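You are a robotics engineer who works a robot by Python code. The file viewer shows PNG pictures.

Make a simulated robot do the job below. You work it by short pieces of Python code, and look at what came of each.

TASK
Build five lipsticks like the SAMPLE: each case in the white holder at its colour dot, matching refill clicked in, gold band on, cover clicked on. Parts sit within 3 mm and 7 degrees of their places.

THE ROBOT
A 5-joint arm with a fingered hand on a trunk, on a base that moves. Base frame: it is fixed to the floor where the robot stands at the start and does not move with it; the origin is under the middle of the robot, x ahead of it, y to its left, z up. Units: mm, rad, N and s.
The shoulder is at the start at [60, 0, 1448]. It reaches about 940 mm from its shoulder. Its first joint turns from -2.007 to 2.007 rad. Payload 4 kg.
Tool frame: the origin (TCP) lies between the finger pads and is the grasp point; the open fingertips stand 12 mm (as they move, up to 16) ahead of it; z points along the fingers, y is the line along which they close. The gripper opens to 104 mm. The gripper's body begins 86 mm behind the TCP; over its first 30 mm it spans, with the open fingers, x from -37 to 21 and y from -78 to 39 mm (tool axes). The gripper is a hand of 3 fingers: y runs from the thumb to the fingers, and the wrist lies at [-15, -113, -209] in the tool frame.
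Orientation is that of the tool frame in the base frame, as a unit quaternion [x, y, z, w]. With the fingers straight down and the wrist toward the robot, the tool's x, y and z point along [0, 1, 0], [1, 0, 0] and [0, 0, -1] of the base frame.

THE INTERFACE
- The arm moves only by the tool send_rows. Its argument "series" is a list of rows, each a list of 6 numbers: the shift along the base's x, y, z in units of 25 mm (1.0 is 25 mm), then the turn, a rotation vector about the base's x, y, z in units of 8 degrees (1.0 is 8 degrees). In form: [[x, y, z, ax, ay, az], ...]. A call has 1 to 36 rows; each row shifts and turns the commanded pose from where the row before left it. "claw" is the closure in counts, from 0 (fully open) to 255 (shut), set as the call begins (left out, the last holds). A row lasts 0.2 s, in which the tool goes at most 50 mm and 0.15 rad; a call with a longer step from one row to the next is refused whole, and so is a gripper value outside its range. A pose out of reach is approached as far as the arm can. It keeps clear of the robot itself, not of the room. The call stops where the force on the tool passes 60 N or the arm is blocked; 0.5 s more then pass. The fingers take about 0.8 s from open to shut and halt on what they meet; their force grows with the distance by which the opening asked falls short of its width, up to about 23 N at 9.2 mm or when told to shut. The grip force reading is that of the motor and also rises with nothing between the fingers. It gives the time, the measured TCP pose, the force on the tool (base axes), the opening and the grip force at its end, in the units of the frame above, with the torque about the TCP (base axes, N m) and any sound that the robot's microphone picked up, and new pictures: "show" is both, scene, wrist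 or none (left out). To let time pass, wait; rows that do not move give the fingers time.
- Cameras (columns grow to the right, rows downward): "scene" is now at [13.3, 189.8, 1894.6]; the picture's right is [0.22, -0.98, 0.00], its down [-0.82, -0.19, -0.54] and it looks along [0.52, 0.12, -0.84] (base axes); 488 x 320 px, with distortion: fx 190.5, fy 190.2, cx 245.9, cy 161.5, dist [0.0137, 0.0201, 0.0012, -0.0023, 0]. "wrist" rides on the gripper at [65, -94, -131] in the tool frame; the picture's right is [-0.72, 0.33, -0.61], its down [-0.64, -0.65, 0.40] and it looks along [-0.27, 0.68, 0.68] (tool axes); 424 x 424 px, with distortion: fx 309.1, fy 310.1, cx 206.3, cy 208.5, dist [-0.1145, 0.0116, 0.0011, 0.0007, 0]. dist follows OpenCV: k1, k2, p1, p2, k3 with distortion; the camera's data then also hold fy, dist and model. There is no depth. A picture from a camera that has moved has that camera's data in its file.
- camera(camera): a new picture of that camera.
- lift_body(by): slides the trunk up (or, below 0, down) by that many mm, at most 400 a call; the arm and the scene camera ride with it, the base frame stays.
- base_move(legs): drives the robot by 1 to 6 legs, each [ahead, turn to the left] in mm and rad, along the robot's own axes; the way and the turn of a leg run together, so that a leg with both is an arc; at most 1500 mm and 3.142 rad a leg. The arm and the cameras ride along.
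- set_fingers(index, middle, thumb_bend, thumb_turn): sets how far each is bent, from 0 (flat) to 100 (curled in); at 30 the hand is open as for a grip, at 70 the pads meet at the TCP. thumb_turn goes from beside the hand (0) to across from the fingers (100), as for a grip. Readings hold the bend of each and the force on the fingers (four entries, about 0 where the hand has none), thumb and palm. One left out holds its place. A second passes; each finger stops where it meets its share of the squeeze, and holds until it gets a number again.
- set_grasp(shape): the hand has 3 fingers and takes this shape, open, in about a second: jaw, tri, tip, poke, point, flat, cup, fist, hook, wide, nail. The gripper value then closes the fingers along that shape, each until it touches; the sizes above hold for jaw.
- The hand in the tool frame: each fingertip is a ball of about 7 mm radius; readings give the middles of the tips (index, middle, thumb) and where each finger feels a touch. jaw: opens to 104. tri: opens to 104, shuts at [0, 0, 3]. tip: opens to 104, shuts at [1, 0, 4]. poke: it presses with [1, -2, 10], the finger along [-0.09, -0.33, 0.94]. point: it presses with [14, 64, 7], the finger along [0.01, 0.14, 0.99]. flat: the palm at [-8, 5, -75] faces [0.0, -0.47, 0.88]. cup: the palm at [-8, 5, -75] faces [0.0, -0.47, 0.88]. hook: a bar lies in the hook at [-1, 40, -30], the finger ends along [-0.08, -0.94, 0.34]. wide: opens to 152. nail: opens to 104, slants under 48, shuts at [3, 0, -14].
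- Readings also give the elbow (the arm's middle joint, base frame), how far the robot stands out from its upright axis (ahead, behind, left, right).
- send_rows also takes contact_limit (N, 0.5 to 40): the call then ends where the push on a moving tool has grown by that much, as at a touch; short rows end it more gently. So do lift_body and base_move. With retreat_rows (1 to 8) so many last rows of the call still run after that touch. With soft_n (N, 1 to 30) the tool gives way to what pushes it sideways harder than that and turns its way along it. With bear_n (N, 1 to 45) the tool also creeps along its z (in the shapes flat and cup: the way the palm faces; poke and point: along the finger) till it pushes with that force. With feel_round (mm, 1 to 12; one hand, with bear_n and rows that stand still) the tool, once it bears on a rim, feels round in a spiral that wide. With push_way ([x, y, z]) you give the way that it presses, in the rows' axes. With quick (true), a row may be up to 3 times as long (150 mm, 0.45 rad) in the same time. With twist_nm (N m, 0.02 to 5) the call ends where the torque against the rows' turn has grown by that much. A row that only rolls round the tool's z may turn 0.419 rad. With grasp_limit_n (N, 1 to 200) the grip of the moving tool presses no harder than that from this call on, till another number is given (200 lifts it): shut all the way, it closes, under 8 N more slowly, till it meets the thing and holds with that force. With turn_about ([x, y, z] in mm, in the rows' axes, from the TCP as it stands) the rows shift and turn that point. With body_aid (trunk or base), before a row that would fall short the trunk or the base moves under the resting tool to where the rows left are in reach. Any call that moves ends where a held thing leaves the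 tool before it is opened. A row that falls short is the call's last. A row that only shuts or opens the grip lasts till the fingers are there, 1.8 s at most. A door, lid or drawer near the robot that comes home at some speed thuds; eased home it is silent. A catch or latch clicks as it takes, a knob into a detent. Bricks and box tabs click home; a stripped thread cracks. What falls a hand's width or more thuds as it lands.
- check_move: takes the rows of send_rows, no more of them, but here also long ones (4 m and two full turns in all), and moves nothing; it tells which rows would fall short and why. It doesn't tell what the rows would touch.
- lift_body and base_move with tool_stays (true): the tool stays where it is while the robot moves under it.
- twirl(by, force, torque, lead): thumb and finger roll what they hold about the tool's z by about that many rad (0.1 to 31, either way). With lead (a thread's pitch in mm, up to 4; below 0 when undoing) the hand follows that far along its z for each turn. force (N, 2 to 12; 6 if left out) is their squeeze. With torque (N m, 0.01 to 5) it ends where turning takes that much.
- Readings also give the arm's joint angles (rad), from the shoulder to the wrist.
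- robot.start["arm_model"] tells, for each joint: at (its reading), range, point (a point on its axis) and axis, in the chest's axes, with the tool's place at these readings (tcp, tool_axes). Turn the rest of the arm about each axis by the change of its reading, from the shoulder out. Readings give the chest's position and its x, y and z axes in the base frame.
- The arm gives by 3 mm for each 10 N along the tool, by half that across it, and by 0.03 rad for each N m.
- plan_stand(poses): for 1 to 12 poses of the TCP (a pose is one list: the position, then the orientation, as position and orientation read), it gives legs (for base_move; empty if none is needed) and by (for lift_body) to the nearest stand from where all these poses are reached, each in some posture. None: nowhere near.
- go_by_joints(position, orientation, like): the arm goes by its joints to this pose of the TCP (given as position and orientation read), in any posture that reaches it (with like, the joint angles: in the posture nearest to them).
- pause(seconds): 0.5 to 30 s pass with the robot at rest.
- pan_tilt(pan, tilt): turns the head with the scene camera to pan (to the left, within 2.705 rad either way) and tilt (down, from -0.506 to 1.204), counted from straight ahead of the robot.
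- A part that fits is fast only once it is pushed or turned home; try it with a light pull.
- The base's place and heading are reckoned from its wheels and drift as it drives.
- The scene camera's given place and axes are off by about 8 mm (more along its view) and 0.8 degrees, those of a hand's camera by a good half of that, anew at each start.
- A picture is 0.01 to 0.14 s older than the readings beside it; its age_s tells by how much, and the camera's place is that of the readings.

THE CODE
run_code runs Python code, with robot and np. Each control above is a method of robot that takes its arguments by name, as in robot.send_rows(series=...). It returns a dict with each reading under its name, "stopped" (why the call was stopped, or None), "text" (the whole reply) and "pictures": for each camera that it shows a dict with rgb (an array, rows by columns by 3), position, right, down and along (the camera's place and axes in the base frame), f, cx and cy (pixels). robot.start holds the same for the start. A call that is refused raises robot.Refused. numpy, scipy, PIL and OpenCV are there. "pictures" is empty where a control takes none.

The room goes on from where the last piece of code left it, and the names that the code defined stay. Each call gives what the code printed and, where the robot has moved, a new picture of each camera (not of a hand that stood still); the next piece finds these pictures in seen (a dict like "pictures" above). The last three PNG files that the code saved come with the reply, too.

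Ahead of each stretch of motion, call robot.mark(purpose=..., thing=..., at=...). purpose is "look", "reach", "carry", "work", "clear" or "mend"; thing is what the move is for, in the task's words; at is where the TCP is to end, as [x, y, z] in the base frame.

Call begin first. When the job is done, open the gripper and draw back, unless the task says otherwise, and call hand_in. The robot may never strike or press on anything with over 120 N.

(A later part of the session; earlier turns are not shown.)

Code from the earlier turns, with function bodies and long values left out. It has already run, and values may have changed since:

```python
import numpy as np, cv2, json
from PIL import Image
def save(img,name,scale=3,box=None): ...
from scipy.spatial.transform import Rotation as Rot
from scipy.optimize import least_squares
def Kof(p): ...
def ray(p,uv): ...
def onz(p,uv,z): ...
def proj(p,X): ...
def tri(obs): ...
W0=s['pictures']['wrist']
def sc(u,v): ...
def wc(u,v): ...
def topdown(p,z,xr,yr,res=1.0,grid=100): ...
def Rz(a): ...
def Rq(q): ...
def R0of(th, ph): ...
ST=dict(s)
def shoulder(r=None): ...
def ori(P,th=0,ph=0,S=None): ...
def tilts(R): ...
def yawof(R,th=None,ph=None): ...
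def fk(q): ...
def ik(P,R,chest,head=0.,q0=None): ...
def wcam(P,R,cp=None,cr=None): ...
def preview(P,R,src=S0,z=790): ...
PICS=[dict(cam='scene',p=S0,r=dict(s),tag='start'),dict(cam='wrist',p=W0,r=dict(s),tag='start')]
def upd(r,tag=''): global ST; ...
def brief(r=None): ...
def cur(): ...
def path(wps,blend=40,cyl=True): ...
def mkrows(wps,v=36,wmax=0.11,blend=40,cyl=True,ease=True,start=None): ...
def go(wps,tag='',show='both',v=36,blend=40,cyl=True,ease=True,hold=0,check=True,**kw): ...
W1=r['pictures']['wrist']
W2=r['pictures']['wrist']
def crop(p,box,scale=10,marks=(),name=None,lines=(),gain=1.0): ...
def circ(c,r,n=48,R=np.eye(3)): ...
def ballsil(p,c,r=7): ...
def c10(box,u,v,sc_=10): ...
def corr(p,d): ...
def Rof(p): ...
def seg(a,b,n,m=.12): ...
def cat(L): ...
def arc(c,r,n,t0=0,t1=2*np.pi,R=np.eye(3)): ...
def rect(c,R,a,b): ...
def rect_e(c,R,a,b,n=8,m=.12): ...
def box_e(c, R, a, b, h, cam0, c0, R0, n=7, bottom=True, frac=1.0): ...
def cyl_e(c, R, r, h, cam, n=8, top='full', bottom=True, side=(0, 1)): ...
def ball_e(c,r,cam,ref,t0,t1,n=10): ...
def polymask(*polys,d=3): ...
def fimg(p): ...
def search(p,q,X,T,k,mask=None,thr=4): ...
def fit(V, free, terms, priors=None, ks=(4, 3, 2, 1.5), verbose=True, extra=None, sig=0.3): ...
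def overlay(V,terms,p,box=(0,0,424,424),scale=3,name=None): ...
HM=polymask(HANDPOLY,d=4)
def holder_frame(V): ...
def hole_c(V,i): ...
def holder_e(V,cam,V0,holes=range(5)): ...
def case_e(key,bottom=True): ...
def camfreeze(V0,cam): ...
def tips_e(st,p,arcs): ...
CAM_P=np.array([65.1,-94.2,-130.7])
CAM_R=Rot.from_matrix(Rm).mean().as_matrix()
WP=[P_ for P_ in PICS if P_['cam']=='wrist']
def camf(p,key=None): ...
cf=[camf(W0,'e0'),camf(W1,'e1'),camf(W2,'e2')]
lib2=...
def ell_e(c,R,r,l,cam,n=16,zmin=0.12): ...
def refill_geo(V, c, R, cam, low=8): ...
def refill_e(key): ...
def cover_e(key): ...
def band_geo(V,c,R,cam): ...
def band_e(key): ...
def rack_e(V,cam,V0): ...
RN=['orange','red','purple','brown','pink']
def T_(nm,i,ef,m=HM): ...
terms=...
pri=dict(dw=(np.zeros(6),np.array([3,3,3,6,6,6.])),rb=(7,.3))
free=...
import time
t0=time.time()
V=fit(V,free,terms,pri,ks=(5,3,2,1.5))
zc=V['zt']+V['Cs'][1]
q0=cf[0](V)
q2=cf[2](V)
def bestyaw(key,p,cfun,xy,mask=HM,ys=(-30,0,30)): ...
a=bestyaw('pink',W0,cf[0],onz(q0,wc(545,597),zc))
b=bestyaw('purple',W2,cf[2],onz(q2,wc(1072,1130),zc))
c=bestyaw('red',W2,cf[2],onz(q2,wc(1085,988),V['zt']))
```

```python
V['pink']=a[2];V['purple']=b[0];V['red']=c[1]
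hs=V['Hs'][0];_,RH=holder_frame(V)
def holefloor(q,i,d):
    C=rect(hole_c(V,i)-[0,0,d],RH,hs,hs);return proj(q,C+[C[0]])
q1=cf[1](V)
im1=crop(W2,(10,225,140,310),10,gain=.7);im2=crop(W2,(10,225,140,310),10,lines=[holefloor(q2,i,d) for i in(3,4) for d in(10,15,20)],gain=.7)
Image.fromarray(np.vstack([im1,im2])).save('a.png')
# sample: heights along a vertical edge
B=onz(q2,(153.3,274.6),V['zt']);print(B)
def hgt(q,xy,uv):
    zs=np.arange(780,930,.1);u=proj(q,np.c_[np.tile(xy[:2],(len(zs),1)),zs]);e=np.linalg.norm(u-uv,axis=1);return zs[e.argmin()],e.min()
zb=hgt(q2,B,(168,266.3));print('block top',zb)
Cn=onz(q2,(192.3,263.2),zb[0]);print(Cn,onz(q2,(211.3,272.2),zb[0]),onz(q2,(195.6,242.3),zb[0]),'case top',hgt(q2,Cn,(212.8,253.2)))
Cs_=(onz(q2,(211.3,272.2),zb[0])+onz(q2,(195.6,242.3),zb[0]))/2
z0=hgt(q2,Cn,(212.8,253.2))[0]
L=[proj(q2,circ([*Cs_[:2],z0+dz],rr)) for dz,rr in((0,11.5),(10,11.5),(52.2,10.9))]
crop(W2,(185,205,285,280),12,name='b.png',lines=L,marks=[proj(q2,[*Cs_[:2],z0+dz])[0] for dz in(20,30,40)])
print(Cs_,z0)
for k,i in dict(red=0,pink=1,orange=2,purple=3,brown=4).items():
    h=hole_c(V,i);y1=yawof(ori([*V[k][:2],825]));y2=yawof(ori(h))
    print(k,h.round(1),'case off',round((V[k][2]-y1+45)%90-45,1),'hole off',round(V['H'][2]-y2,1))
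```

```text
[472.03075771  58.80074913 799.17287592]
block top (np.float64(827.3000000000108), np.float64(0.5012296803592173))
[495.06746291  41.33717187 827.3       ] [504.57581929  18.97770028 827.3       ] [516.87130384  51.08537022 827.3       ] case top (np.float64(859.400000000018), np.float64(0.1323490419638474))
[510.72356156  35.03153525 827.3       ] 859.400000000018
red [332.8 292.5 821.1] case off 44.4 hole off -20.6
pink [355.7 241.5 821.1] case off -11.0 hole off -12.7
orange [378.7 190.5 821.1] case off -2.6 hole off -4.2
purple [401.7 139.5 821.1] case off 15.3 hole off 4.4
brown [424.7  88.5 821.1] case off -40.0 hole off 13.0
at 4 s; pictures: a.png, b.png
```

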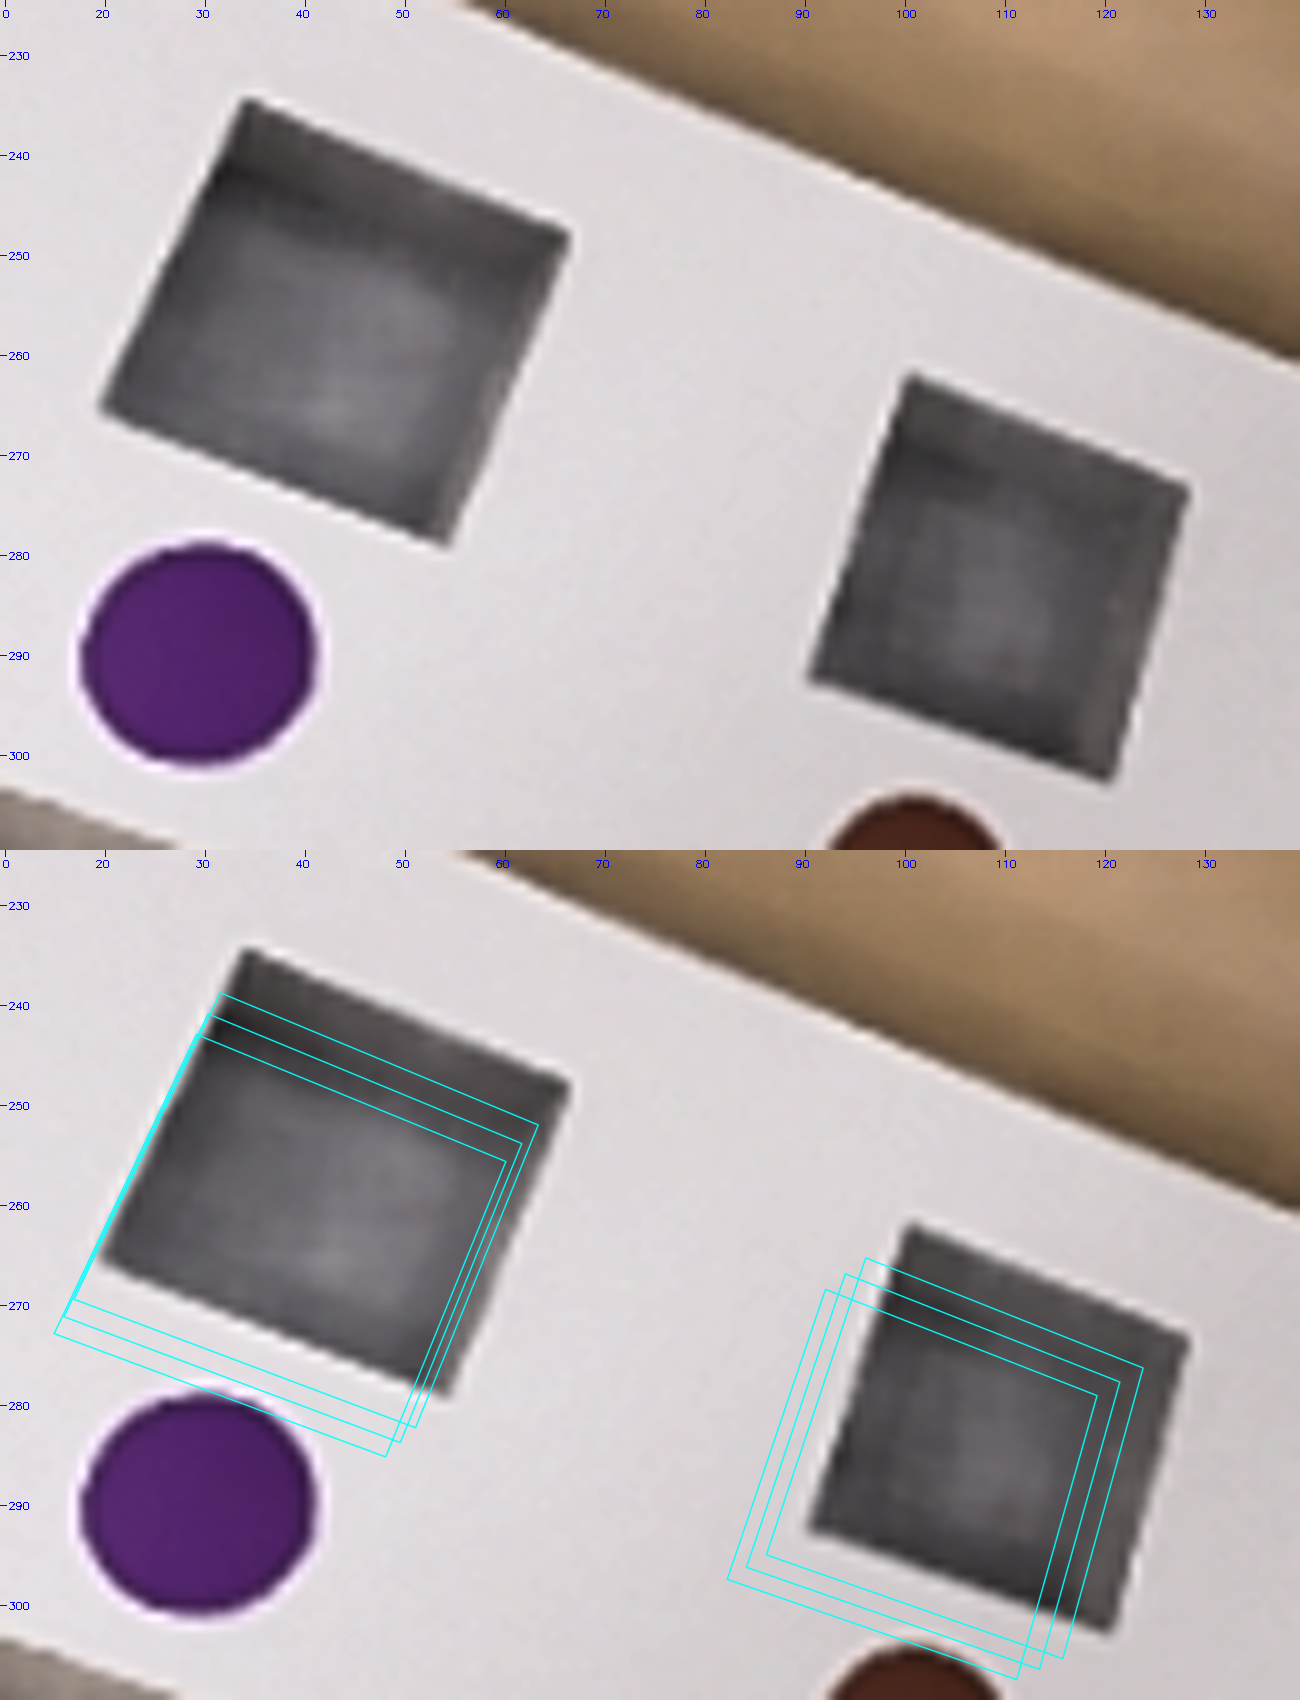

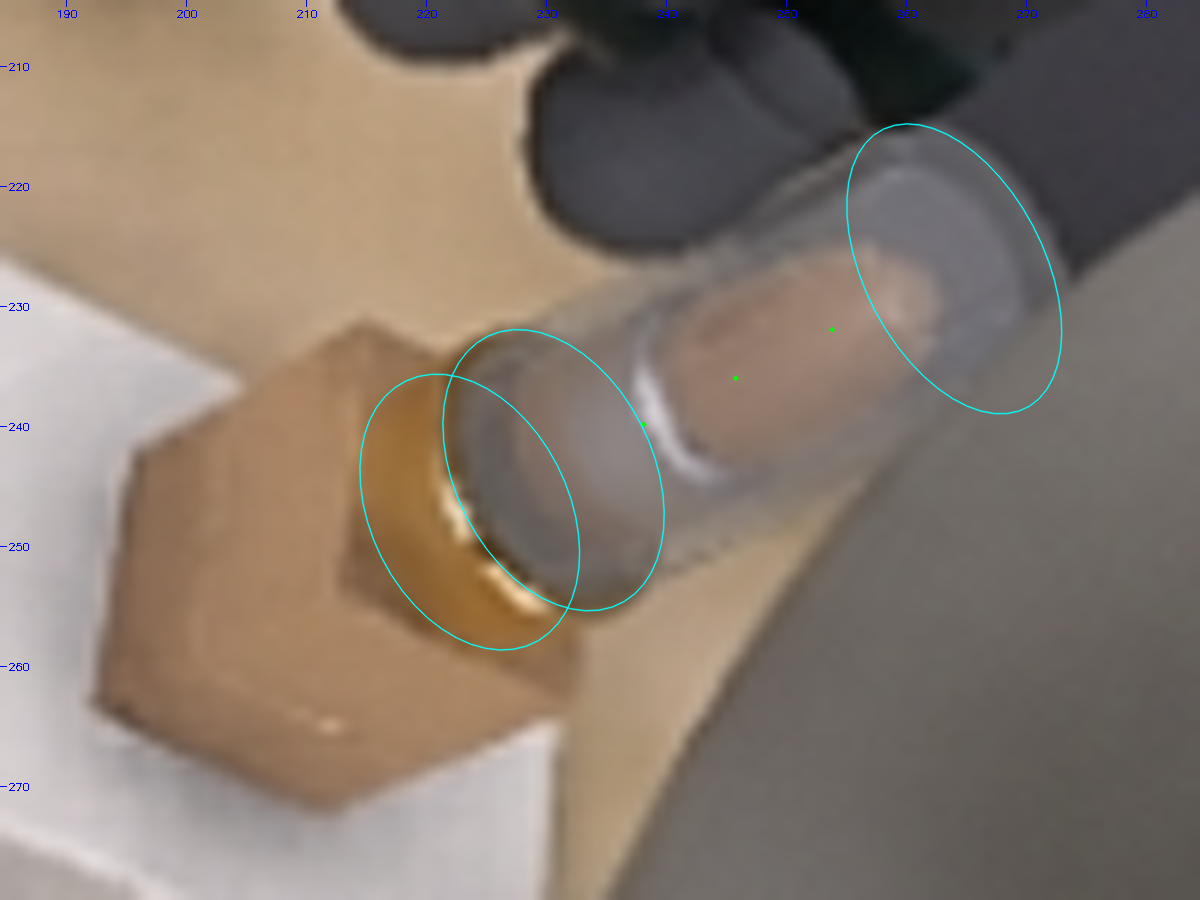

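```python
lib3=r'''
def toolpose(p):
    R=Rof(p)@CAM_R.T;return np.array(p['position'])-R@CAM_P,R
def lastw():
    return [x for x in PICS if x['cam']=='wrist'][-1]
def actual():
    P,R=toolpose(lastw()['p']);return np.r_[P,tilts(R)]
def go(wps,tag='',show='both',v=36,blend=40,cyl=True,ease=True,hold=0,check=True,pre=0,**kw):
    global CMD
    wps=[np.r_[w,np.zeros(5-len(w))] for w in wps]
    rows=[[0.]*6]*pre+mkrows(wps,v=v,blend=blend,cyl=cyl,ease=ease,start=CMD)+[[0.]*6]*hold
    assert len(rows)<=36,len(rows)
    if check:
        c=robot.check_move(series=rows)
        if 'every row is in reach' not in c['text']: raise RuntimeError(c['text'])
    r=upd(robot.send_rows(series=rows,show=show,**kw),tag);brief()
    CMD=np.array(wps[-1],float)
    if show in('both','wrist'):
        a=actual();print('   cam-derived',a.round(1),'minus cmd',(a-CMD).round(1))
        if r['stopped']: CMD=np.r_[a[:3],CMD[3:]]
    elif r['stopped']: CMD=np.r_[r['position'],CMD[3:]]
    return r
def still(n=1,tag='',show='both',**kw):
    r=upd(robot.send_rows(series=[[0.]*6]*n,show=show,**kw),tag);brief()
    print('   tips',r['fingertips'],'ff',r['finger forces'],'bend',r['bend'])
    if show in('both','wrist'): a=actual();print('   cam-derived',a.round(1),'minus cmd',(a-CMD).round(1))
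    return r
def tcp_for(X,g,th=0,ph=0):
    # TCP position that puts tool-frame point g at world point X
    P=np.array(X,float)
    for i in range(5): P=np.array(X)-ori(P,th,ph)@np.array(g)
    return P
def th_for(X,g,yaw,ph=0):
    f=lambda t:(yawof(ori(tcp_for(X,g,t[0],ph),t[0],ph),t[0],ph)-yaw+45)%90-45
    return float(least_squares(f,[0.]).x[0])
def brief(r=None):
    r=r or ST
    R=Rq(r['orientation']);t=tilts(R)
    print('t',r['clock'],'P',r['position'],'th,ph',t.round(1),'yaw',round(yawof(R,*t),1),'F',r['ft_force'],'M',r['moment'],'w',r['gripper_width'],'gf',r['finger_force'],'stop',r['stopped'])
    ex=[l for l in r['text'].split('\n') if l.split(':')[0] not in('clock','position','orientation','ft_force','moment','gripper_width','finger_force','shape','bend','finger forces','fingertips','joint angles','elbow','trunk travel left (down, up)','robot x, y, heading','stands out','chest position','chest axes','head pan, tilt',"joints allow a turn about the tool's z of")]
    if ex: print('   ',ex)
'''
exec(lib3)
CMD=np.array([411.2,70.1,934.4,0,0])
ZT=float(V['zt']);CH=float(V['Cs'][1])
g=np.array([-2.5,0,6.5])
th=th_for(hole_c(V,2)+[0,0,10],g,V['H'][2]);print(th)
X=np.r_[V['orange'][:2],ZT+CH-7];Pg=tcp_for(X,g,th);print(Pg,yawof(ori(Pg,th)))
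robot.mark(purpose='reach',thing='orange case',at=Pg.round(1).tolist())
r=go([(Pg[0]-15,Pg[1]-25,915,th,0),(*Pg[:2],Pg[2]+32,th,0)],'pre_orange',claw=140)
print(r['fingertips'],r['bend'])
W3=r['pictures']['wrist'];save(W3['rgb'],'a.png',3)
```

```text
3.0954405274625714
[467.99778489 229.94779205 830.28160692] 23.055817358233053
t 6.5 P [468.9, 231.1, 862.2] th,ph [3.1 0.1] yaw 22.9 F [-0.4, 0.0, -0.4] M [0.03, -0.04, 0.02] w 45.3 gf 0.0 stop None
   cam-derived [4.686e+02 2.314e+02 8.625e+02 3.100e+00 2.000e-01] minus cmd [0.7 1.4 0.2 0.  0.2]
[[6.4, 30.1, 4.3], [-11.5, 30.9, 4.2], [-0.1, -30.8, 2.8]] [52.0, 52.0, 53.0, 100.0]
at 6 s; pictures: scene, wrist, a.png
```

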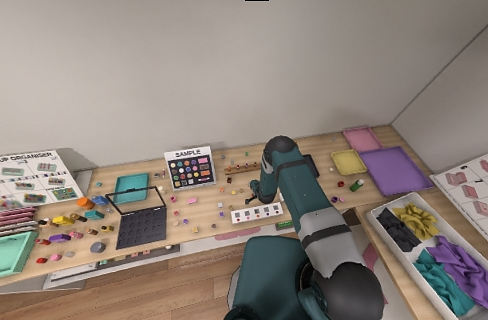

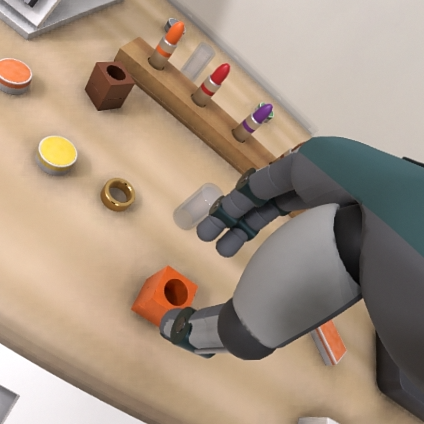

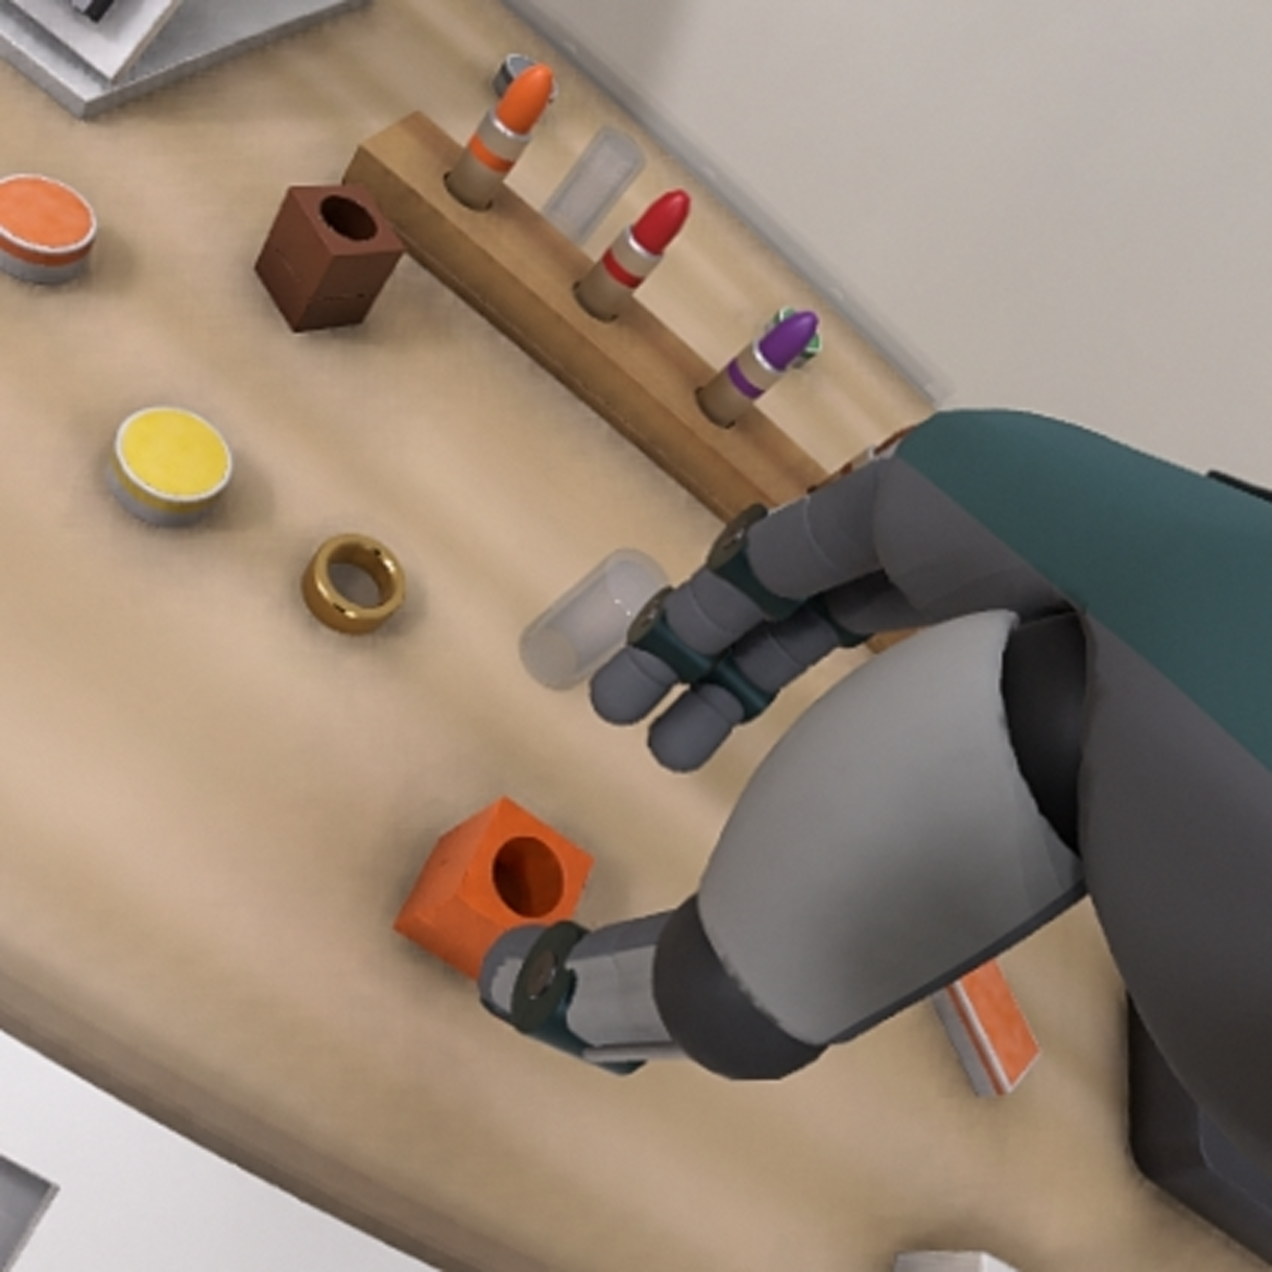

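```python
lib4=r'''
class Track(dict):
    def __init__(s_,d): super().__init__(d);s_.used=set()
    def __getitem__(s_,k): s_.used.add(k);return super().__getitem__(k)
def fit(V,free,terms,priors=None,ks=(3,2,1.5),verbose=True,sig=.3,its=5,show=None,extra=None):
    V={k:np.array(v,float) for k,v in V.items() if k!='_cams'};priors=priors or {}
    idx=dict(zip(free,np.cumsum([0]+[V[k].size for k in free])));N=sum(V[k].size for k in free)
    for k in ks:
        V0=dict(V);obs=[];dep=[]
        for nm,p,cf,ef,m in terms:
            U=Track(V);q=cf(U);X,T=ef(U,q['position'],V0);dep.append([u for u in U.used if u in idx]);obs.append(search(p,q,X,T,k,m(V) if callable(m) else m))
        def rs(i,U):
            nm,p,cf,ef,m=terms[i];uv,n,w=obs[i];q=cf(U);X,T=ef(U,q['position'],V0)
            return np.nan_to_num(((proj(q,X)-uv)*n).sum(1))*w/sig
        def jac(f,deps):
            e=f(V);J=np.zeros((len(e),N))
            for kk in deps:
                for j in range(V[kk].size):
                    U=dict(V);a=V[kk].copy();a.flat[j]+=1e-3;U[kk]=a;J[:,idx[kk]+j]=(f(U)-e)/1e-3
            return e,J
        for it in range(2):
            EJ=[jac(lambda U:rs(i,U),dep[i]) for i in range(len(terms))]
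            E=np.concatenate([e for e,J in EJ]);J=np.vstack([J for e,J in EJ])
            H0=np.eye(N)*1e-4;g0=np.zeros(N)
            for kk,(m_,s_) in priors.items():
                if kk in idx:
                    sl=slice(idx[kk],idx[kk]+V[kk].size);iw=(np.ones(V[kk].size)/np.array(s_,float)**2).ravel()
                    H0[sl,sl]+=np.diag(iw);g0[sl]+=iw*(V[kk]-m_).ravel()
            if extra:
                U=Track(V);extra(U);e,Je=jac(extra,[u for u in U.used if u in idx]);H0+=Je.T@Je;g0+=Je.T@e
            dx=np.zeros(N)
            for j in range(its):
                e=E+J@dx;w=1/(1+e*e/2);H=J.T@(J*w[:,None])+H0;dx=-np.linalg.solve(H,J.T@(w*E)+g0)
            V=dict(V)
            for kk in free: V[kk]=V[kk]+dx[idx[kk]:idx[kk]+V[kk].size].reshape(V[kk].shape)
    sd=np.sqrt(np.diag(np.linalg.inv(H)))
    if verbose:
        for kk in (show or free): print(kk,np.round(V[kk],2),'+-',sd[idx[kk]:idx[kk]+V[kk].size].round(2))
        out=[]
        for i in range(len(terms)):
            w=obs[i][2];e=rs(i,V)
            if (w>0).any(): out.append('%s:%d/%.2f'%(terms[i][0],(w>0).sum(),np.median(np.abs(e[w>0]/w[w>0]))*sig))
        print(' '.join(out[-14:] if show else out))
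    return V
PALM=np.array([(1272,495),(1000,408),(930,412),(890,455),(870,500),(890,590),(960,610),(830,660),(730,780),(690,880),(650,940),(660,1030),(720,1080),(800,1070),(1085,895),(1150,1060),(1272,1180)])/3
def handmask(x,d=3):
    p=x['p'];q=corr(p,V['dw']);P,R=toolpose(p);m=polymask(PALM,d=0)
    for i,t in enumerate(x['r']['fingertips']):
        c=P+R@np.array(t);u=proj(q,c)[0];rr=309*7.3/np.linalg.norm(c-q['position'])
        b=[(255,178),(280,208),(228,328)][i];mid=u+(np.array(b)-u)*.45
        I=lambda a:tuple(int(round(z)) for z in a)
        cv2.line(m,I(u),I(mid),1,int(2*rr+1));cv2.line(m,I(mid),I(b),1,int(2*rr*[1.45,1.3,1.6][i]))
        cv2.line(m,I(b),I([(295,170),(300,195),(250,300)][i]),1,int(2*rr*1.5))
    return cv2.dilate(m,np.ones((2*d+1,2*d+1),np.uint8))
def overlay(V,terms,p,box=(0,0,424,424),scale=3,name=None,gain=1.):
    M=[]
    for nm,pp,cf,ef,m in terms:
        if pp is p:
            m=m(V) if callable(m) else m
            q=cf(V);X,T=ef(V,q['position'],dict(V));uv=proj(q,X)
            for u in uv:
                if 0<=u[0]<423 and 0<=u[1]<423 and(m is None or not m[int(round(u[1])),int(round(u[0]))]): M.append(u)
    return crop(p,box,scale,marks=M,name=name,gain=gain)
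ESIG=np.array([.5,.5,.5,1.5,1.5,1.5])
NE=[3]
def newcam(x):
    if 'ek' not in x:
        x['ek']='e%d'%NE[0];NE[0]+=1;V[x['ek']]=np.zeros(6);pri[x['ek']]=(np.zeros(6),ESIG);x['cf']=camf(x['p'],x['ek']);x['m']=handmask(x)
    return x
def TM(x,nm,ef,m='hand'):
    newcam(x);return (nm+'@'+x['ek'][1:],x['p'],x['cf'],ef,x['m'] if isinstance(m,str) else m)
'''
exec(lib4)
x3=newcam(lastw())
new=[TM(x3,'or',case_e('orange')),TM(x3,'br',case_e('brown')),TM(x3,'rack',rack_e),TM(x3,'c1',cover_e('cov1')),TM(x3,'c3',cover_e('cov3')),TM(x3,'b1',band_e('band1'))]+[TM(x3,'r'+k,refill_e('r_'+k)) for k in RN[:3]]
new+=[TM(x3,'H',holder_e),TM(x3,'tips',tips_e(x3['r'],W3,[(0,50,220),(1,40,210)]),None)]
terms+=new;free+=[x3['ek']]
V['Rs']=np.array([7.85,9,13.8,6.3,23,0.]);V['Rz']=np.array(51.6)
pri['Rs']=(V['Rs'].copy(),np.array([2,.01,3,2,3,3]))
t0=time.time();V=fit(V,free,terms,pri,ks=(3,2,1.5));print(time.time()-t0)
overlay(V,terms,W3,name='a.png');overlay(V,terms,W3,(130,10,290,150),8,name='b.png')
```

```text
dw [-0.6  -1.26  2.17  0.93  2.88  1.73] +- [0.32 0.34 0.39 1.06 1.02 0.96]
e0 [ 0.38  0.39 -0.03  0.25  0.19 -1.47] +- [0.34 0.38 0.41 0.9  0.96 0.92]
e1 [-0.53  0.21 -0.18  2.37  1.44 -0.08] +- [0.29 0.29 0.28 0.84 0.87 0.82]
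e2 [-0.42 -0.12 -0.44  0.78  0.88  2.  ] +- [0.3  0.29 0.33 0.88 1.02 0.84]
zt 800.15 +- [100.]
H [378.26 190.53  24.26 821.87] +- [0.23 0.11 0.05 0.18]
Hs [ 26.6   55.79  26.8    7.85  -7.48  70.81 288.56] +- [0.05 0.04 0.06 0.03 0.05 0.09 0.28]
Cs [24.64 31.37  8.27] +- [0.05 0.08 0.04]
orange [468.16 227.98  24.65] +- [0.21 0.09 0.19]
brown [535.27 396.68  -1.75] +- [0.31 0.24 0.28]
rack [647.43 312.25  24.2   40.37 289.42  21.18] +- [0.38 0.27 0.1  0.18 0.4  0.09]
Rz 51.78 +- [100.]
Rs [ 7.9   9.   13.75  6.4  15.69  4.78] +- [0.03 0.01 0.09 0.17 1.33 1.3 ]
cov1 [535.78 267.32] +- [0.25 0.13]
cov2 [526.42 164.95] +- [0.27 0.12]
cov3 [669.79 414.2 ] +- [0.54 0.39]
Vs [10.86 42.04] +- [0.04 0.15]
band0 [373.32 340.46] +- [0.28 0.18]
band1 [489.96 307.57] +- [0.26 0.14]
Bs [11.44 10.22  8.96] +- [0.05 0.19 0.11]
rb [7.26 7.  ] +- [0.11 0.3 ]
r_orange [600.89 413.79] +- [0.39 0.33]
r_red [623.92 362.82] +- [0.39 0.27]
r_purple [646.81 311.83] +- [0.38 0.24]
r_brown [669.48 260.81] +- [0.44 0.25]
r_pink [692.76 210.03] +- [0.53 0.24]
e3 [ 0.56 -0.51  0.71 -3.33 -2.34 -0.35] +- [0.29 0.29 0.29 0.88 0.9  0.83]
H0:44/0.09 H1:143/0.05 H2:103/0.08 or1:78/0.08 or2:77/0.13 br0:40/0.18 br1:78/0.18 rack0:38/0.09 rack1:33/0.07 rack2:61/0.06 rorange0:27/0.13 rorange1:43/0.10 rred0:43/0.08 rred1:44/0.10 rpurple0:44/0.07 rpurple2:35/0.11 rbrown0:44/0.09 rbrown1:5/0.10 rbrown2:44/0.06 rpink2:44/0.09 c1_1:32/0.11 c1_2:32/0.08 c2_2:32/0.12 c3_1:32/0.14 b0_1:36/0.40 b1_1:35/0.27 b1_0:35/0.15 t2:18/0.24 t1:18/0.25 or@3:61/0.12 br@3:79/0.15 rack@3:48/0.06 c1@3:19/0.07 c3@3:28/0.09 b1@3:36/0.23 rorange@3:44/0.07 rred@3:44/0.06 rpurple@3:43/0.08 H@3:14/0.04 tips@3:17/0.16
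3.703552722930908
at 6 s; pictures: a.png, b.png
```

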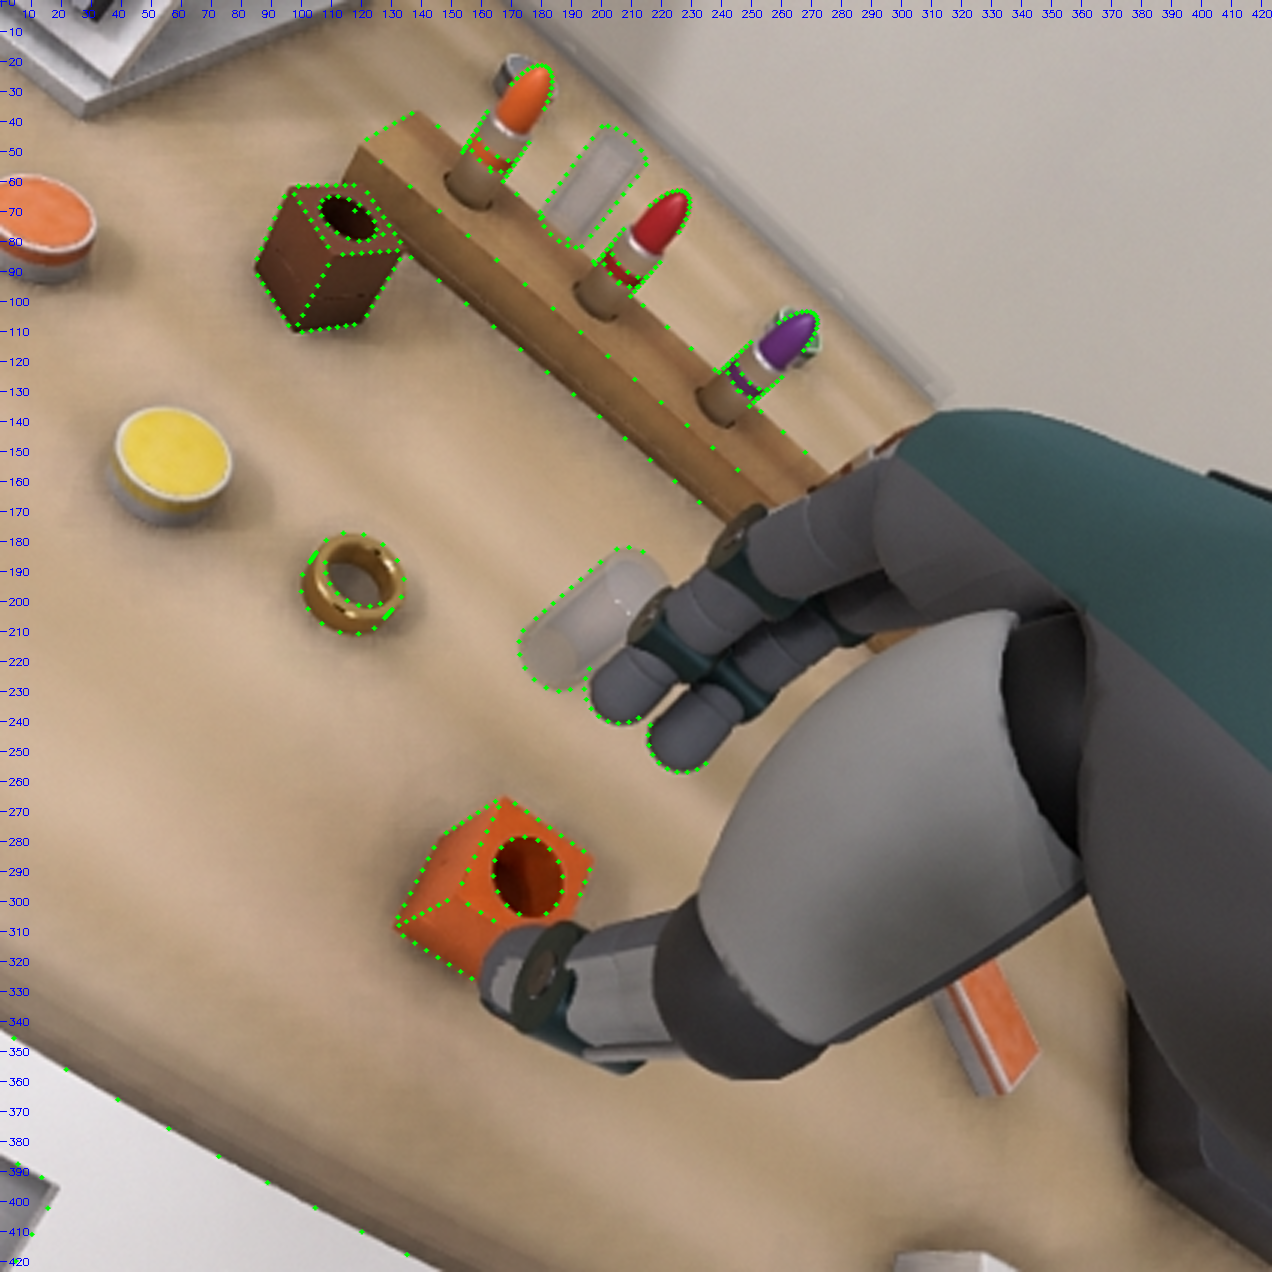

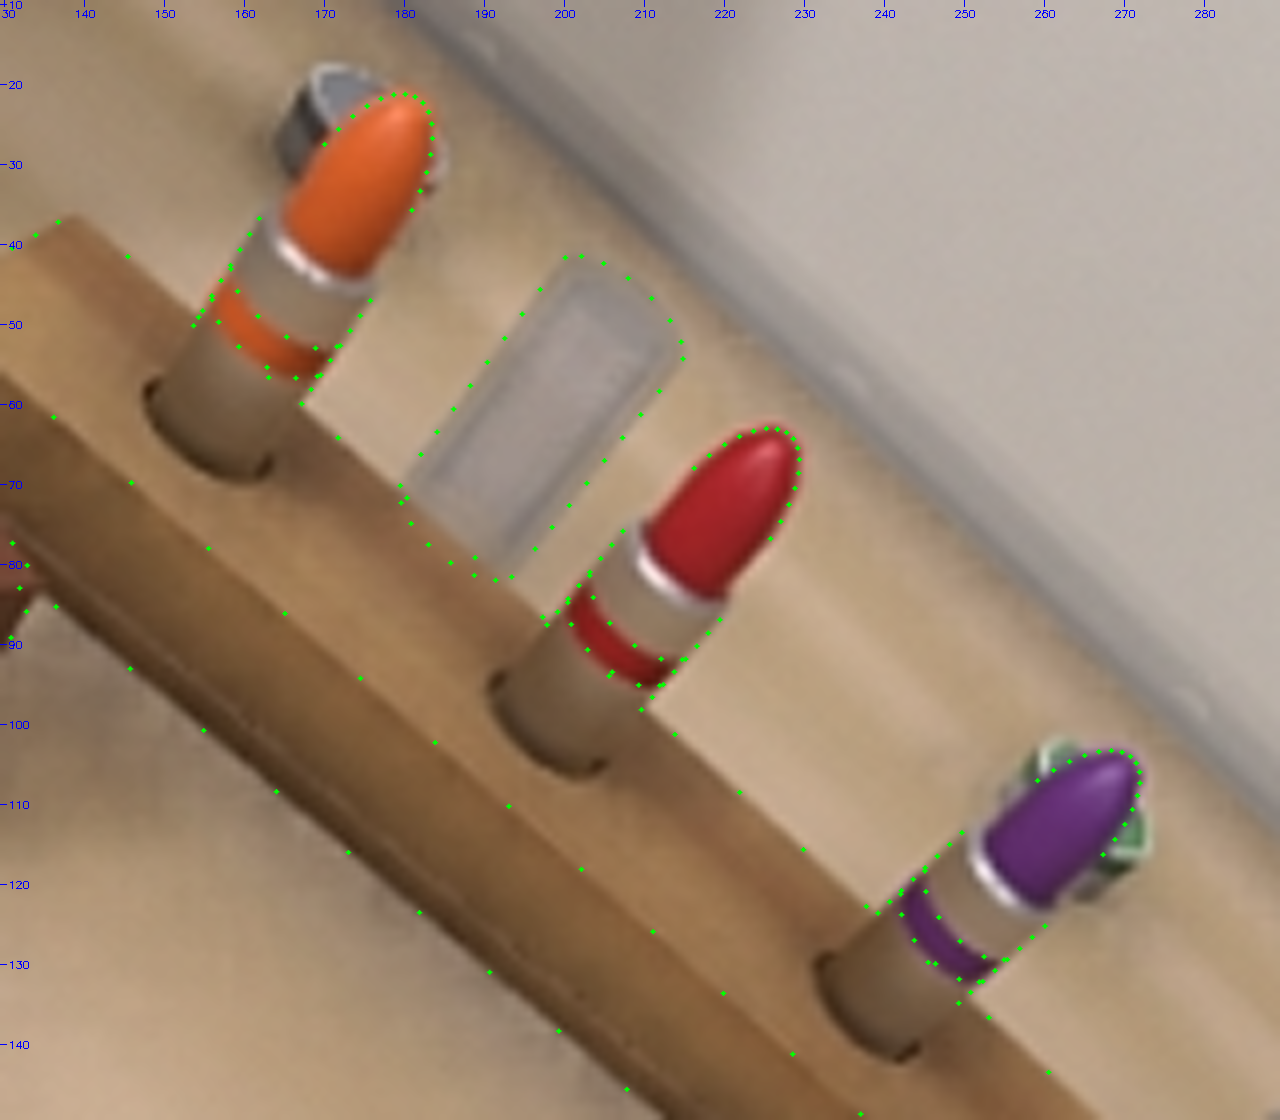

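```python
lib4=lib4.replace("a=V[kk].copy()","a=np.array(V[kk],float)")
_ne=NE[0];exec(lib4);NE[0]=_ne
for i in range(3): WP[i].update(ek='e%d'%i,cf=cf[i],m=HM)
V=fit(V,free,terms,pri,ks=(2,1.5,1.5),show=['dw','e0','e1','e2','e3','zt','H','Hs','Cs','orange','brown','Rz','Rs','rb'])
def toolfit(x,U=None):
    U=U or V;p=corr(x['p'],U[x['ek']]);return toolpose(p)
for x in PICS:
    if x['cam']=='wrist':
        Pf,Rf=toolfit(x);Pc,Rc=toolpose(x['p']);Pr=np.array(x['r']['position']);Rr=Rq(x['r']['orientation'])
        q=x['r']['joint angles'];pk,Rk=fk(q);ax=np.array(x['r']['chest axes']).T;pk=ax@pk+x['r']['chest position'];Rk=ax@Rk
        rv=lambda A:(Rot.from_matrix(A@Rf.T).as_rotvec()*1000).round(1)
        print(x['tag'],Pf.round(1),'cam',(Pc-Pf).round(1),rv(Rc),'read',(Pr-Pf).round(1),rv(Rr),'fk',(pk-Pf).round(1),rv(Rk))
```

```text
dw [-0.62 -1.26  2.31  0.68  2.93  1.78] +- [0.32 0.35 0.63 1.33 1.03 0.97]
e0 [ 0.38  0.43 -0.03  0.24  0.18 -1.45] +- [0.35 0.41 0.42 0.91 0.96 0.94]
e1 [-0.54  0.18 -0.17  2.33  1.45 -0.09] +- [0.29 0.31 0.28 0.85 0.87 0.83]
e2 [-0.44 -0.14 -0.46  0.79  0.91  1.99] +- [0.3  0.29 0.33 0.89 1.03 0.85]
e3 [ 0.58 -0.5   0.72 -3.32 -2.36 -0.33] +- [0.29 0.29 0.32 0.88 0.9  0.84]
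zt 800.0 +- [0.66]
H [378.35 190.52  24.25 821.74] +- [0.47 0.11 0.06 0.56]
Hs [ 26.6   55.8   26.8    7.85  -7.48  70.81 288.6 ] +- [0.05 0.07 0.06 0.03 0.05 0.11 0.41]
Cs [24.64 31.37  8.27] +- [0.05 0.1  0.04]
orange [468.26 227.95  24.64] +- [0.58 0.1  0.19]
brown [535.38 396.64  -1.77] +- [0.71 0.25 0.28]
Rz 51.74 +- [0.19]
Rs [ 7.9   9.   13.75  6.41 15.77  4.7 ] +- [0.03 0.01 0.09 0.17 1.33 1.3 ]
rb [7.29 7.  ] +- [0.11 0.3 ]
b1_0:35/0.16 t2:18/0.25 t1:18/0.26 or@3:61/0.12 br@3:79/0.15 rack@3:48/0.06 c1@3:19/0.07 c3@3:28/0.09 b1@3:36/0.23 rorange@3:44/0.07 rred@3:44/0.06 rpurple@3:43/0.08 H@3:14/0.04 tips@3:18/0.20
start [137.  273.6 955.8] cam [-0.5  0.4 -0. ] [ 0.6  1.3 -0.4] read [-0.3  1.  -0.9] [-1.6  1.9  0.8] fk [-0.4 -0.2  0.7] [-0.9  1.8 -0.5]
look1 [378.4 239.5 960.7] cam [ 0.2 -0.3  0. ] [-1.3  2.3 -0.9] read [ 0.  -0.2  0.1] [-1.2  1.3  0.1] fk [ 0.1 -0.4  0.7] [-2.7  1.8  0. ]
look2 [412.7  70.1 934. ] cam [ 0.3 -0.5 -0.2] [-1.3  1.5  1.2] read [ 0.4 -0.9  1.4] [-0.9  0.1 -0.9] fk [-0.  -0.7  1. ] [-1.7  1.4  0.2]
pre_orange [469.2 231.3 862.1] cam [-0.5  0.1  0.3] [ 1.4 -3.8  0.6] read [-0.3 -0.2  0.1] [ 0.5 -2.1  0.1] fk [-1.1 -0.7  0.2] [1.4 0.3 0.7]
at 6 s; pictures: none, as the robot has not moved
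```

```python
ZT=float(V['zt']);CH=float(V['Cs'][1])
g=np.array([-2.5,0,3.7])
X=np.r_[V['orange'][:2],ZT+CH-7];Pg=tcp_for(X,g,th)
off=toolfit(x3)[0]-CMD[:3];print(Pg,off)
robot.mark(purpose='reach',thing='orange case',at=Pg.round(1).tolist())
r=go([(*(Pg-off*.7),th,0)],'at_orange',v=14,show='none')
r=still(1,'grip_orange',claw=255,grasp_limit_n=10)
print(r['text'])
x4=newcam(lastw());save(x4['p']['rgb'],'a.png',3)
```

```text
[467.357304   230.0594601  828.20504237] [ 1.17717987  1.31555784 -0.16777168]
t 7.5 P [467.3, 228.8, 827.1] th,ph [3.3 0.2] yaw 22.9 F [-0.9, -0.5, -0.6] M [0.0, 0.03, 0.0] w 45.3 gf 0.1 stop None
t 9.2 P [467.3, 228.7, 827.4] th,ph [3.3 0.2] yaw 22.9 F [-0.8, -0.7, 0.2] M [0.03, -0.03, 0.04] w 22.8 gf 10.0 stop None
    ['mean force: [-0.12, -0.03, 0.24]', 'touch: [[5.8, 12.8, 4.3], [-11.0, 13.1, 2.9], [-0.3, -12.1, 3.0]]']
   tips [[5.8, 18.3, 3.7], [-11.8, 18.9, 4.0], [1.0, -16.8, 3.2]] ff [5.8, 3.1, 0.0, 0.0, 8.9, 0.0] bend [62.0, 61.0, 62.0, 100.0]
   cam-derived [4.677e+02 2.297e+02 8.287e+02 3.200e+00 2.000e-01] minus cmd [1.2 0.6 0.4 0.1 0.2]
clock: 9.2
position: [467.3, 228.7, 827.4]
orientation: [0.552, 0.833, 0.017, -0.023]
ft_force: [-0.8, -0.7, 0.2]
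mean force: [-0.12, -0.03, 0.24]
moment: [0.03, -0.03, 0.04]
gripper_width: 22.8
finger_force: 10.0
shape: jaw
bend: [62.0, 61.0, 62.0, 100.0]
finger forces: [5.8, 3.1, 0.0, 0.0, 8.9, 0.0]
fingertips: [[5.8, 18.3, 3.7], [-11.8, 18.9, 4.0], [1.0, -16.8, 3.2]]
touch: [[5.8, 12.8, 4.3], [-11.0, 13.1, 2.9], [-0.3, -12.1, 3.0]]
joint angles: [-0.473, 1.623, 0.0, 1.583, 0.0, -0.716, 0.091]
elbow: [358.5, 154.8, 1390.9]
joints allow a turn about the tool's z of: [0.0, 0.0]
trunk travel left (down, up): [-961.0, 29.0]
robot x, y, heading: [-0.1, -0.6, -0.002]
stands out: [528.0, 286.0, 326.0, 326.0]
chest position: [0.0, 0.4, 1448.1]
chest axes: [[1.0, 0.0, 0.0], [0.0, 1.0, -0.0002], [0.0, 0.0002, 1.0]]
head pan, tilt: [0.222, 1.004]
at 9 s; pictures: scene, wrist, a.png
```

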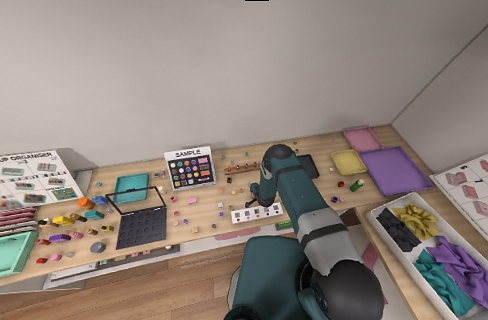

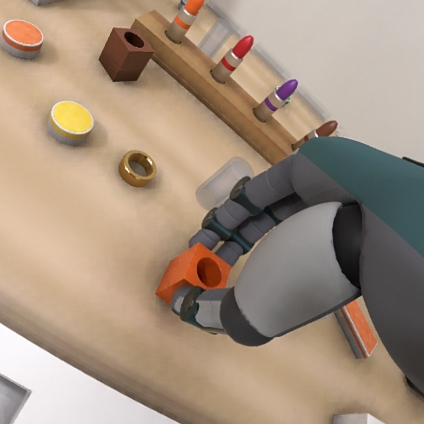

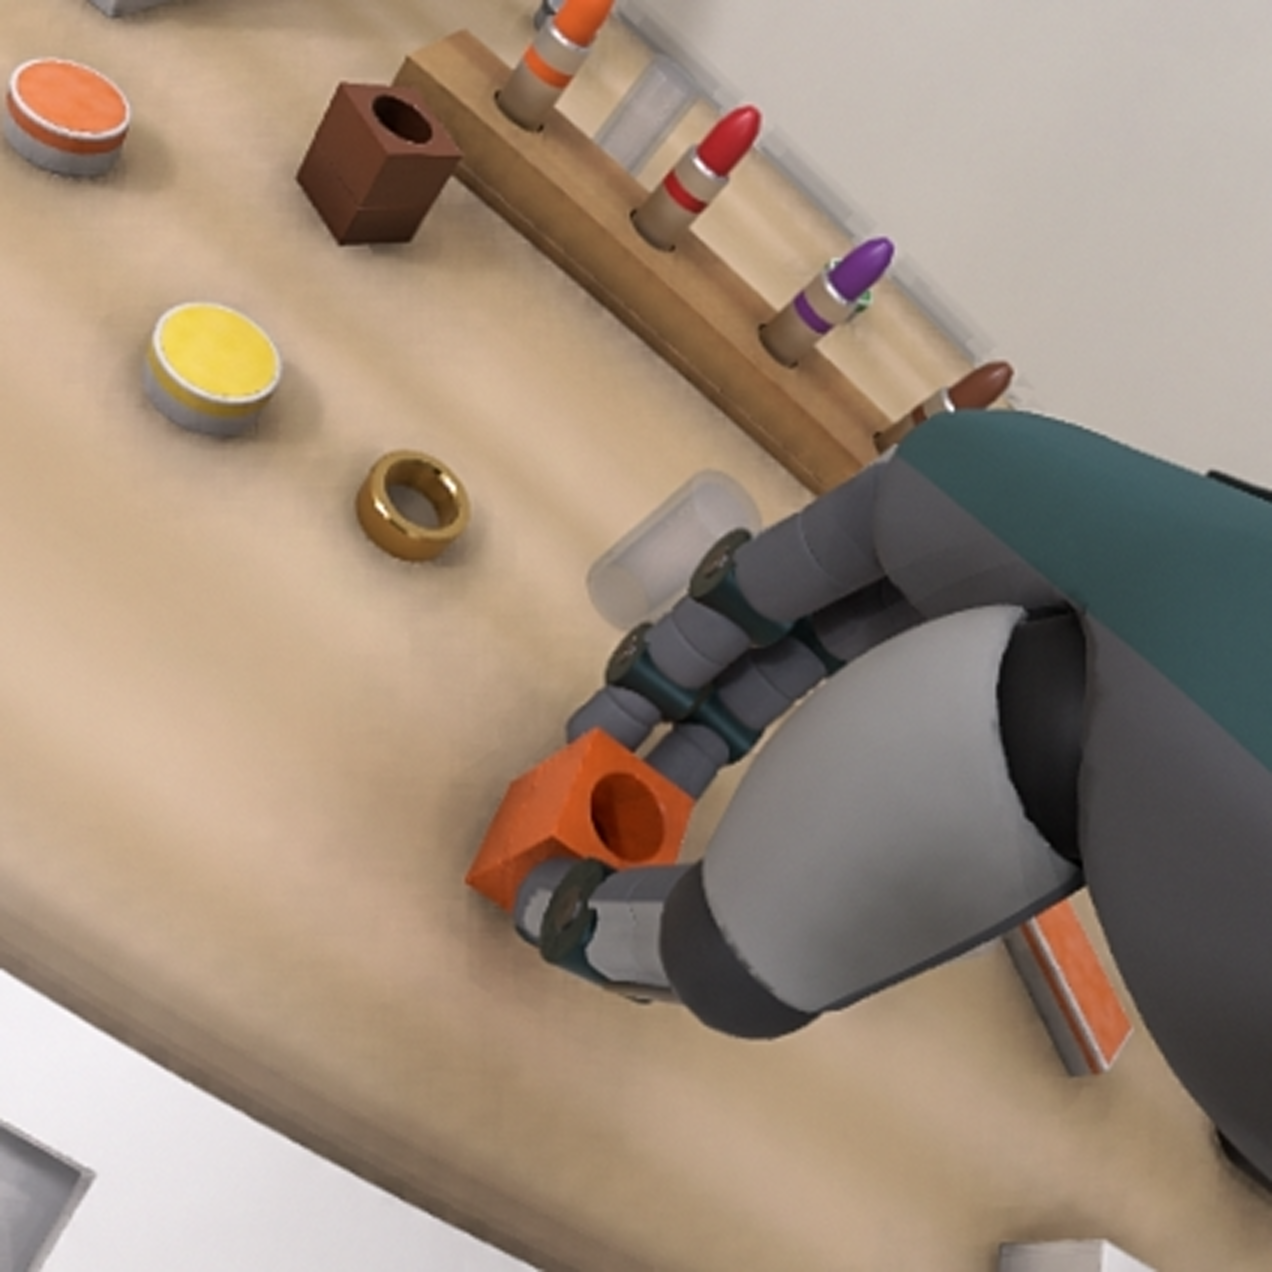

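```python
lib5=r'''
def toolcam(x):
    d={k:x['p'][k] for k in('f','fy','cx','cy','dist')};d.update(position=CAM_P,right=CAM_R[:,0],down=CAM_R[:,1],along=CAM_R[:,2],_R=CAM_R)
    return lambda V:corr(d,V['dw'])
def heldpose(V,key):
    h=V[key];return h[:3],Rot.from_rotvec(np.radians(h[3:])).as_matrix()@HR[key]
def held_case_e(key):
    def f(V,cam,V0):
        a,h,rb=V['Cs'];c,R=heldpose(V,key);c0,R0=heldpose(V0,key)
        return cat([box_e(c,R,a,a,h,CAM_P,c0,R0,n=9),arc(c,rb,20,R=R)])
    return f
def sethold(key,x,c,R,sig=(2,2,1,3,3,8)):
    P,Rt=toolfit(x);HR[key]=Rt.T@R;V[key]=np.r_[Rt.T@(np.array(c)-P),0,0,0];pri[key]=(V[key].copy(),np.array(sig,float))
def thumbmask(x,d=2):
    p=x['p'];q=corr(p,V['dw']);P,R=toolpose(p);m=polymask(PALM,d=0)
    c=P+R@np.array(x['r']['fingertips'][2]);u=proj(q,c)[0];rr=309*7.6/np.linalg.norm(c-q['position'])
    b=(228,315);mid=u+(np.array(b)-u)*.25;I=lambda a:tuple(int(round(z)) for z in a)
    cv2.line(m,I(u),I(mid),1,int(2*rr+1));cv2.line(m,I(mid),I(b),1,int(2*rr*1.35))
    return cv2.dilate(m,np.ones((2*d+1,2*d+1),np.uint8))
def hull_mask(x,pts_tool,d=2):
    u=proj(toolcam(x)(V),pts_tool);return polymask(cv2.convexHull(u.astype(np.float32))[:,0],d=d)
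def case_pts(key):
    a,h,rb=V['Cs'];c,R=heldpose(V,key);T=np.array(rect(c,R,a,a));return np.vstack([T,T-R[:,2]*h])
def heldworld(x,key):
    P,Rt=toolfit(x);c,R=heldpose(V,key);return P+Rt@c,Rt@R
def desc(R): return 'lean(x,y) %s yaw %.1f'%(np.degrees(R[:2,2]).round(1),np.degrees(np.arctan2(R[1,0],R[0,0])))
'''
exec(lib5);HR={}
new=[TM(x4,'br',case_e('brown')),TM(x4,'rack',rack_e),TM(x4,'c1',cover_e('cov1')),TM(x4,'b1',band_e('band1')),TM(x4,'H',holder_e)]+[TM(x4,'r'+k,refill_e('r_'+k)) for k in RN[:4]]
terms+=new;free+=[x4['ek']]
V=fit(V,free,terms,pri,ks=(2,1.5),show=['dw',x4['ek'],'zt','H'])
sethold('h',x4,np.r_[V['orange'][:2],ZT+CH],Rz(np.radians(V['orange'][2])));print(V['h'])
ht=[('held',x4['p'],toolcam(x4),held_case_e('h'),thumbmask(x4))]
V=fit(V,['h'],ht,pri,ks=(4,2,1.5))
c,R=heldworld(x4,'h');print(c,desc(R))
overlay(V,ht,x4['p'],(140,220,260,340),8,'a.png')
```

```text
dw [-0.74 -1.31  2.28  0.44  3.15  2.02] +- [0.29 0.31 0.61 1.22 0.95 0.91]
e4 [-0.42 -0.03 -0.24 -0.2   0.96  0.35] +- [0.26 0.27 0.28 0.86 0.8  0.76]
zt 799.92 +- [0.62]
H [378.41 190.54  24.24 821.61] +- [0.45 0.11 0.06 0.53]
rorange@3:44/0.09 rred@3:44/0.06 rpurple@3:43/0.09 H@3:14/0.05 tips@3:18/0.19 br@4:79/0.12 rack@4:49/0.09 c1@4:16/0.09 b1@4:36/0.26 H@4:14/0.07 rorange@4:30/0.08 rred@4:44/0.07 rpurple@4:44/0.09 rbrown@4:22/0.07
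[-1.96594597  0.13786058 -2.77319897  0.          0.          0.        ]
h [-1.91  0.11 -3.85  1.    0.75 -0.37] +- [0.14 0.22 0.26 0.28 0.16 0.19]
held:70/0.12
[468.26947285 227.93587555 832.45100457] lean(x,y) [ 1.2 -0.3] yaw 25.1
at 9 s; pictures: a.png
```

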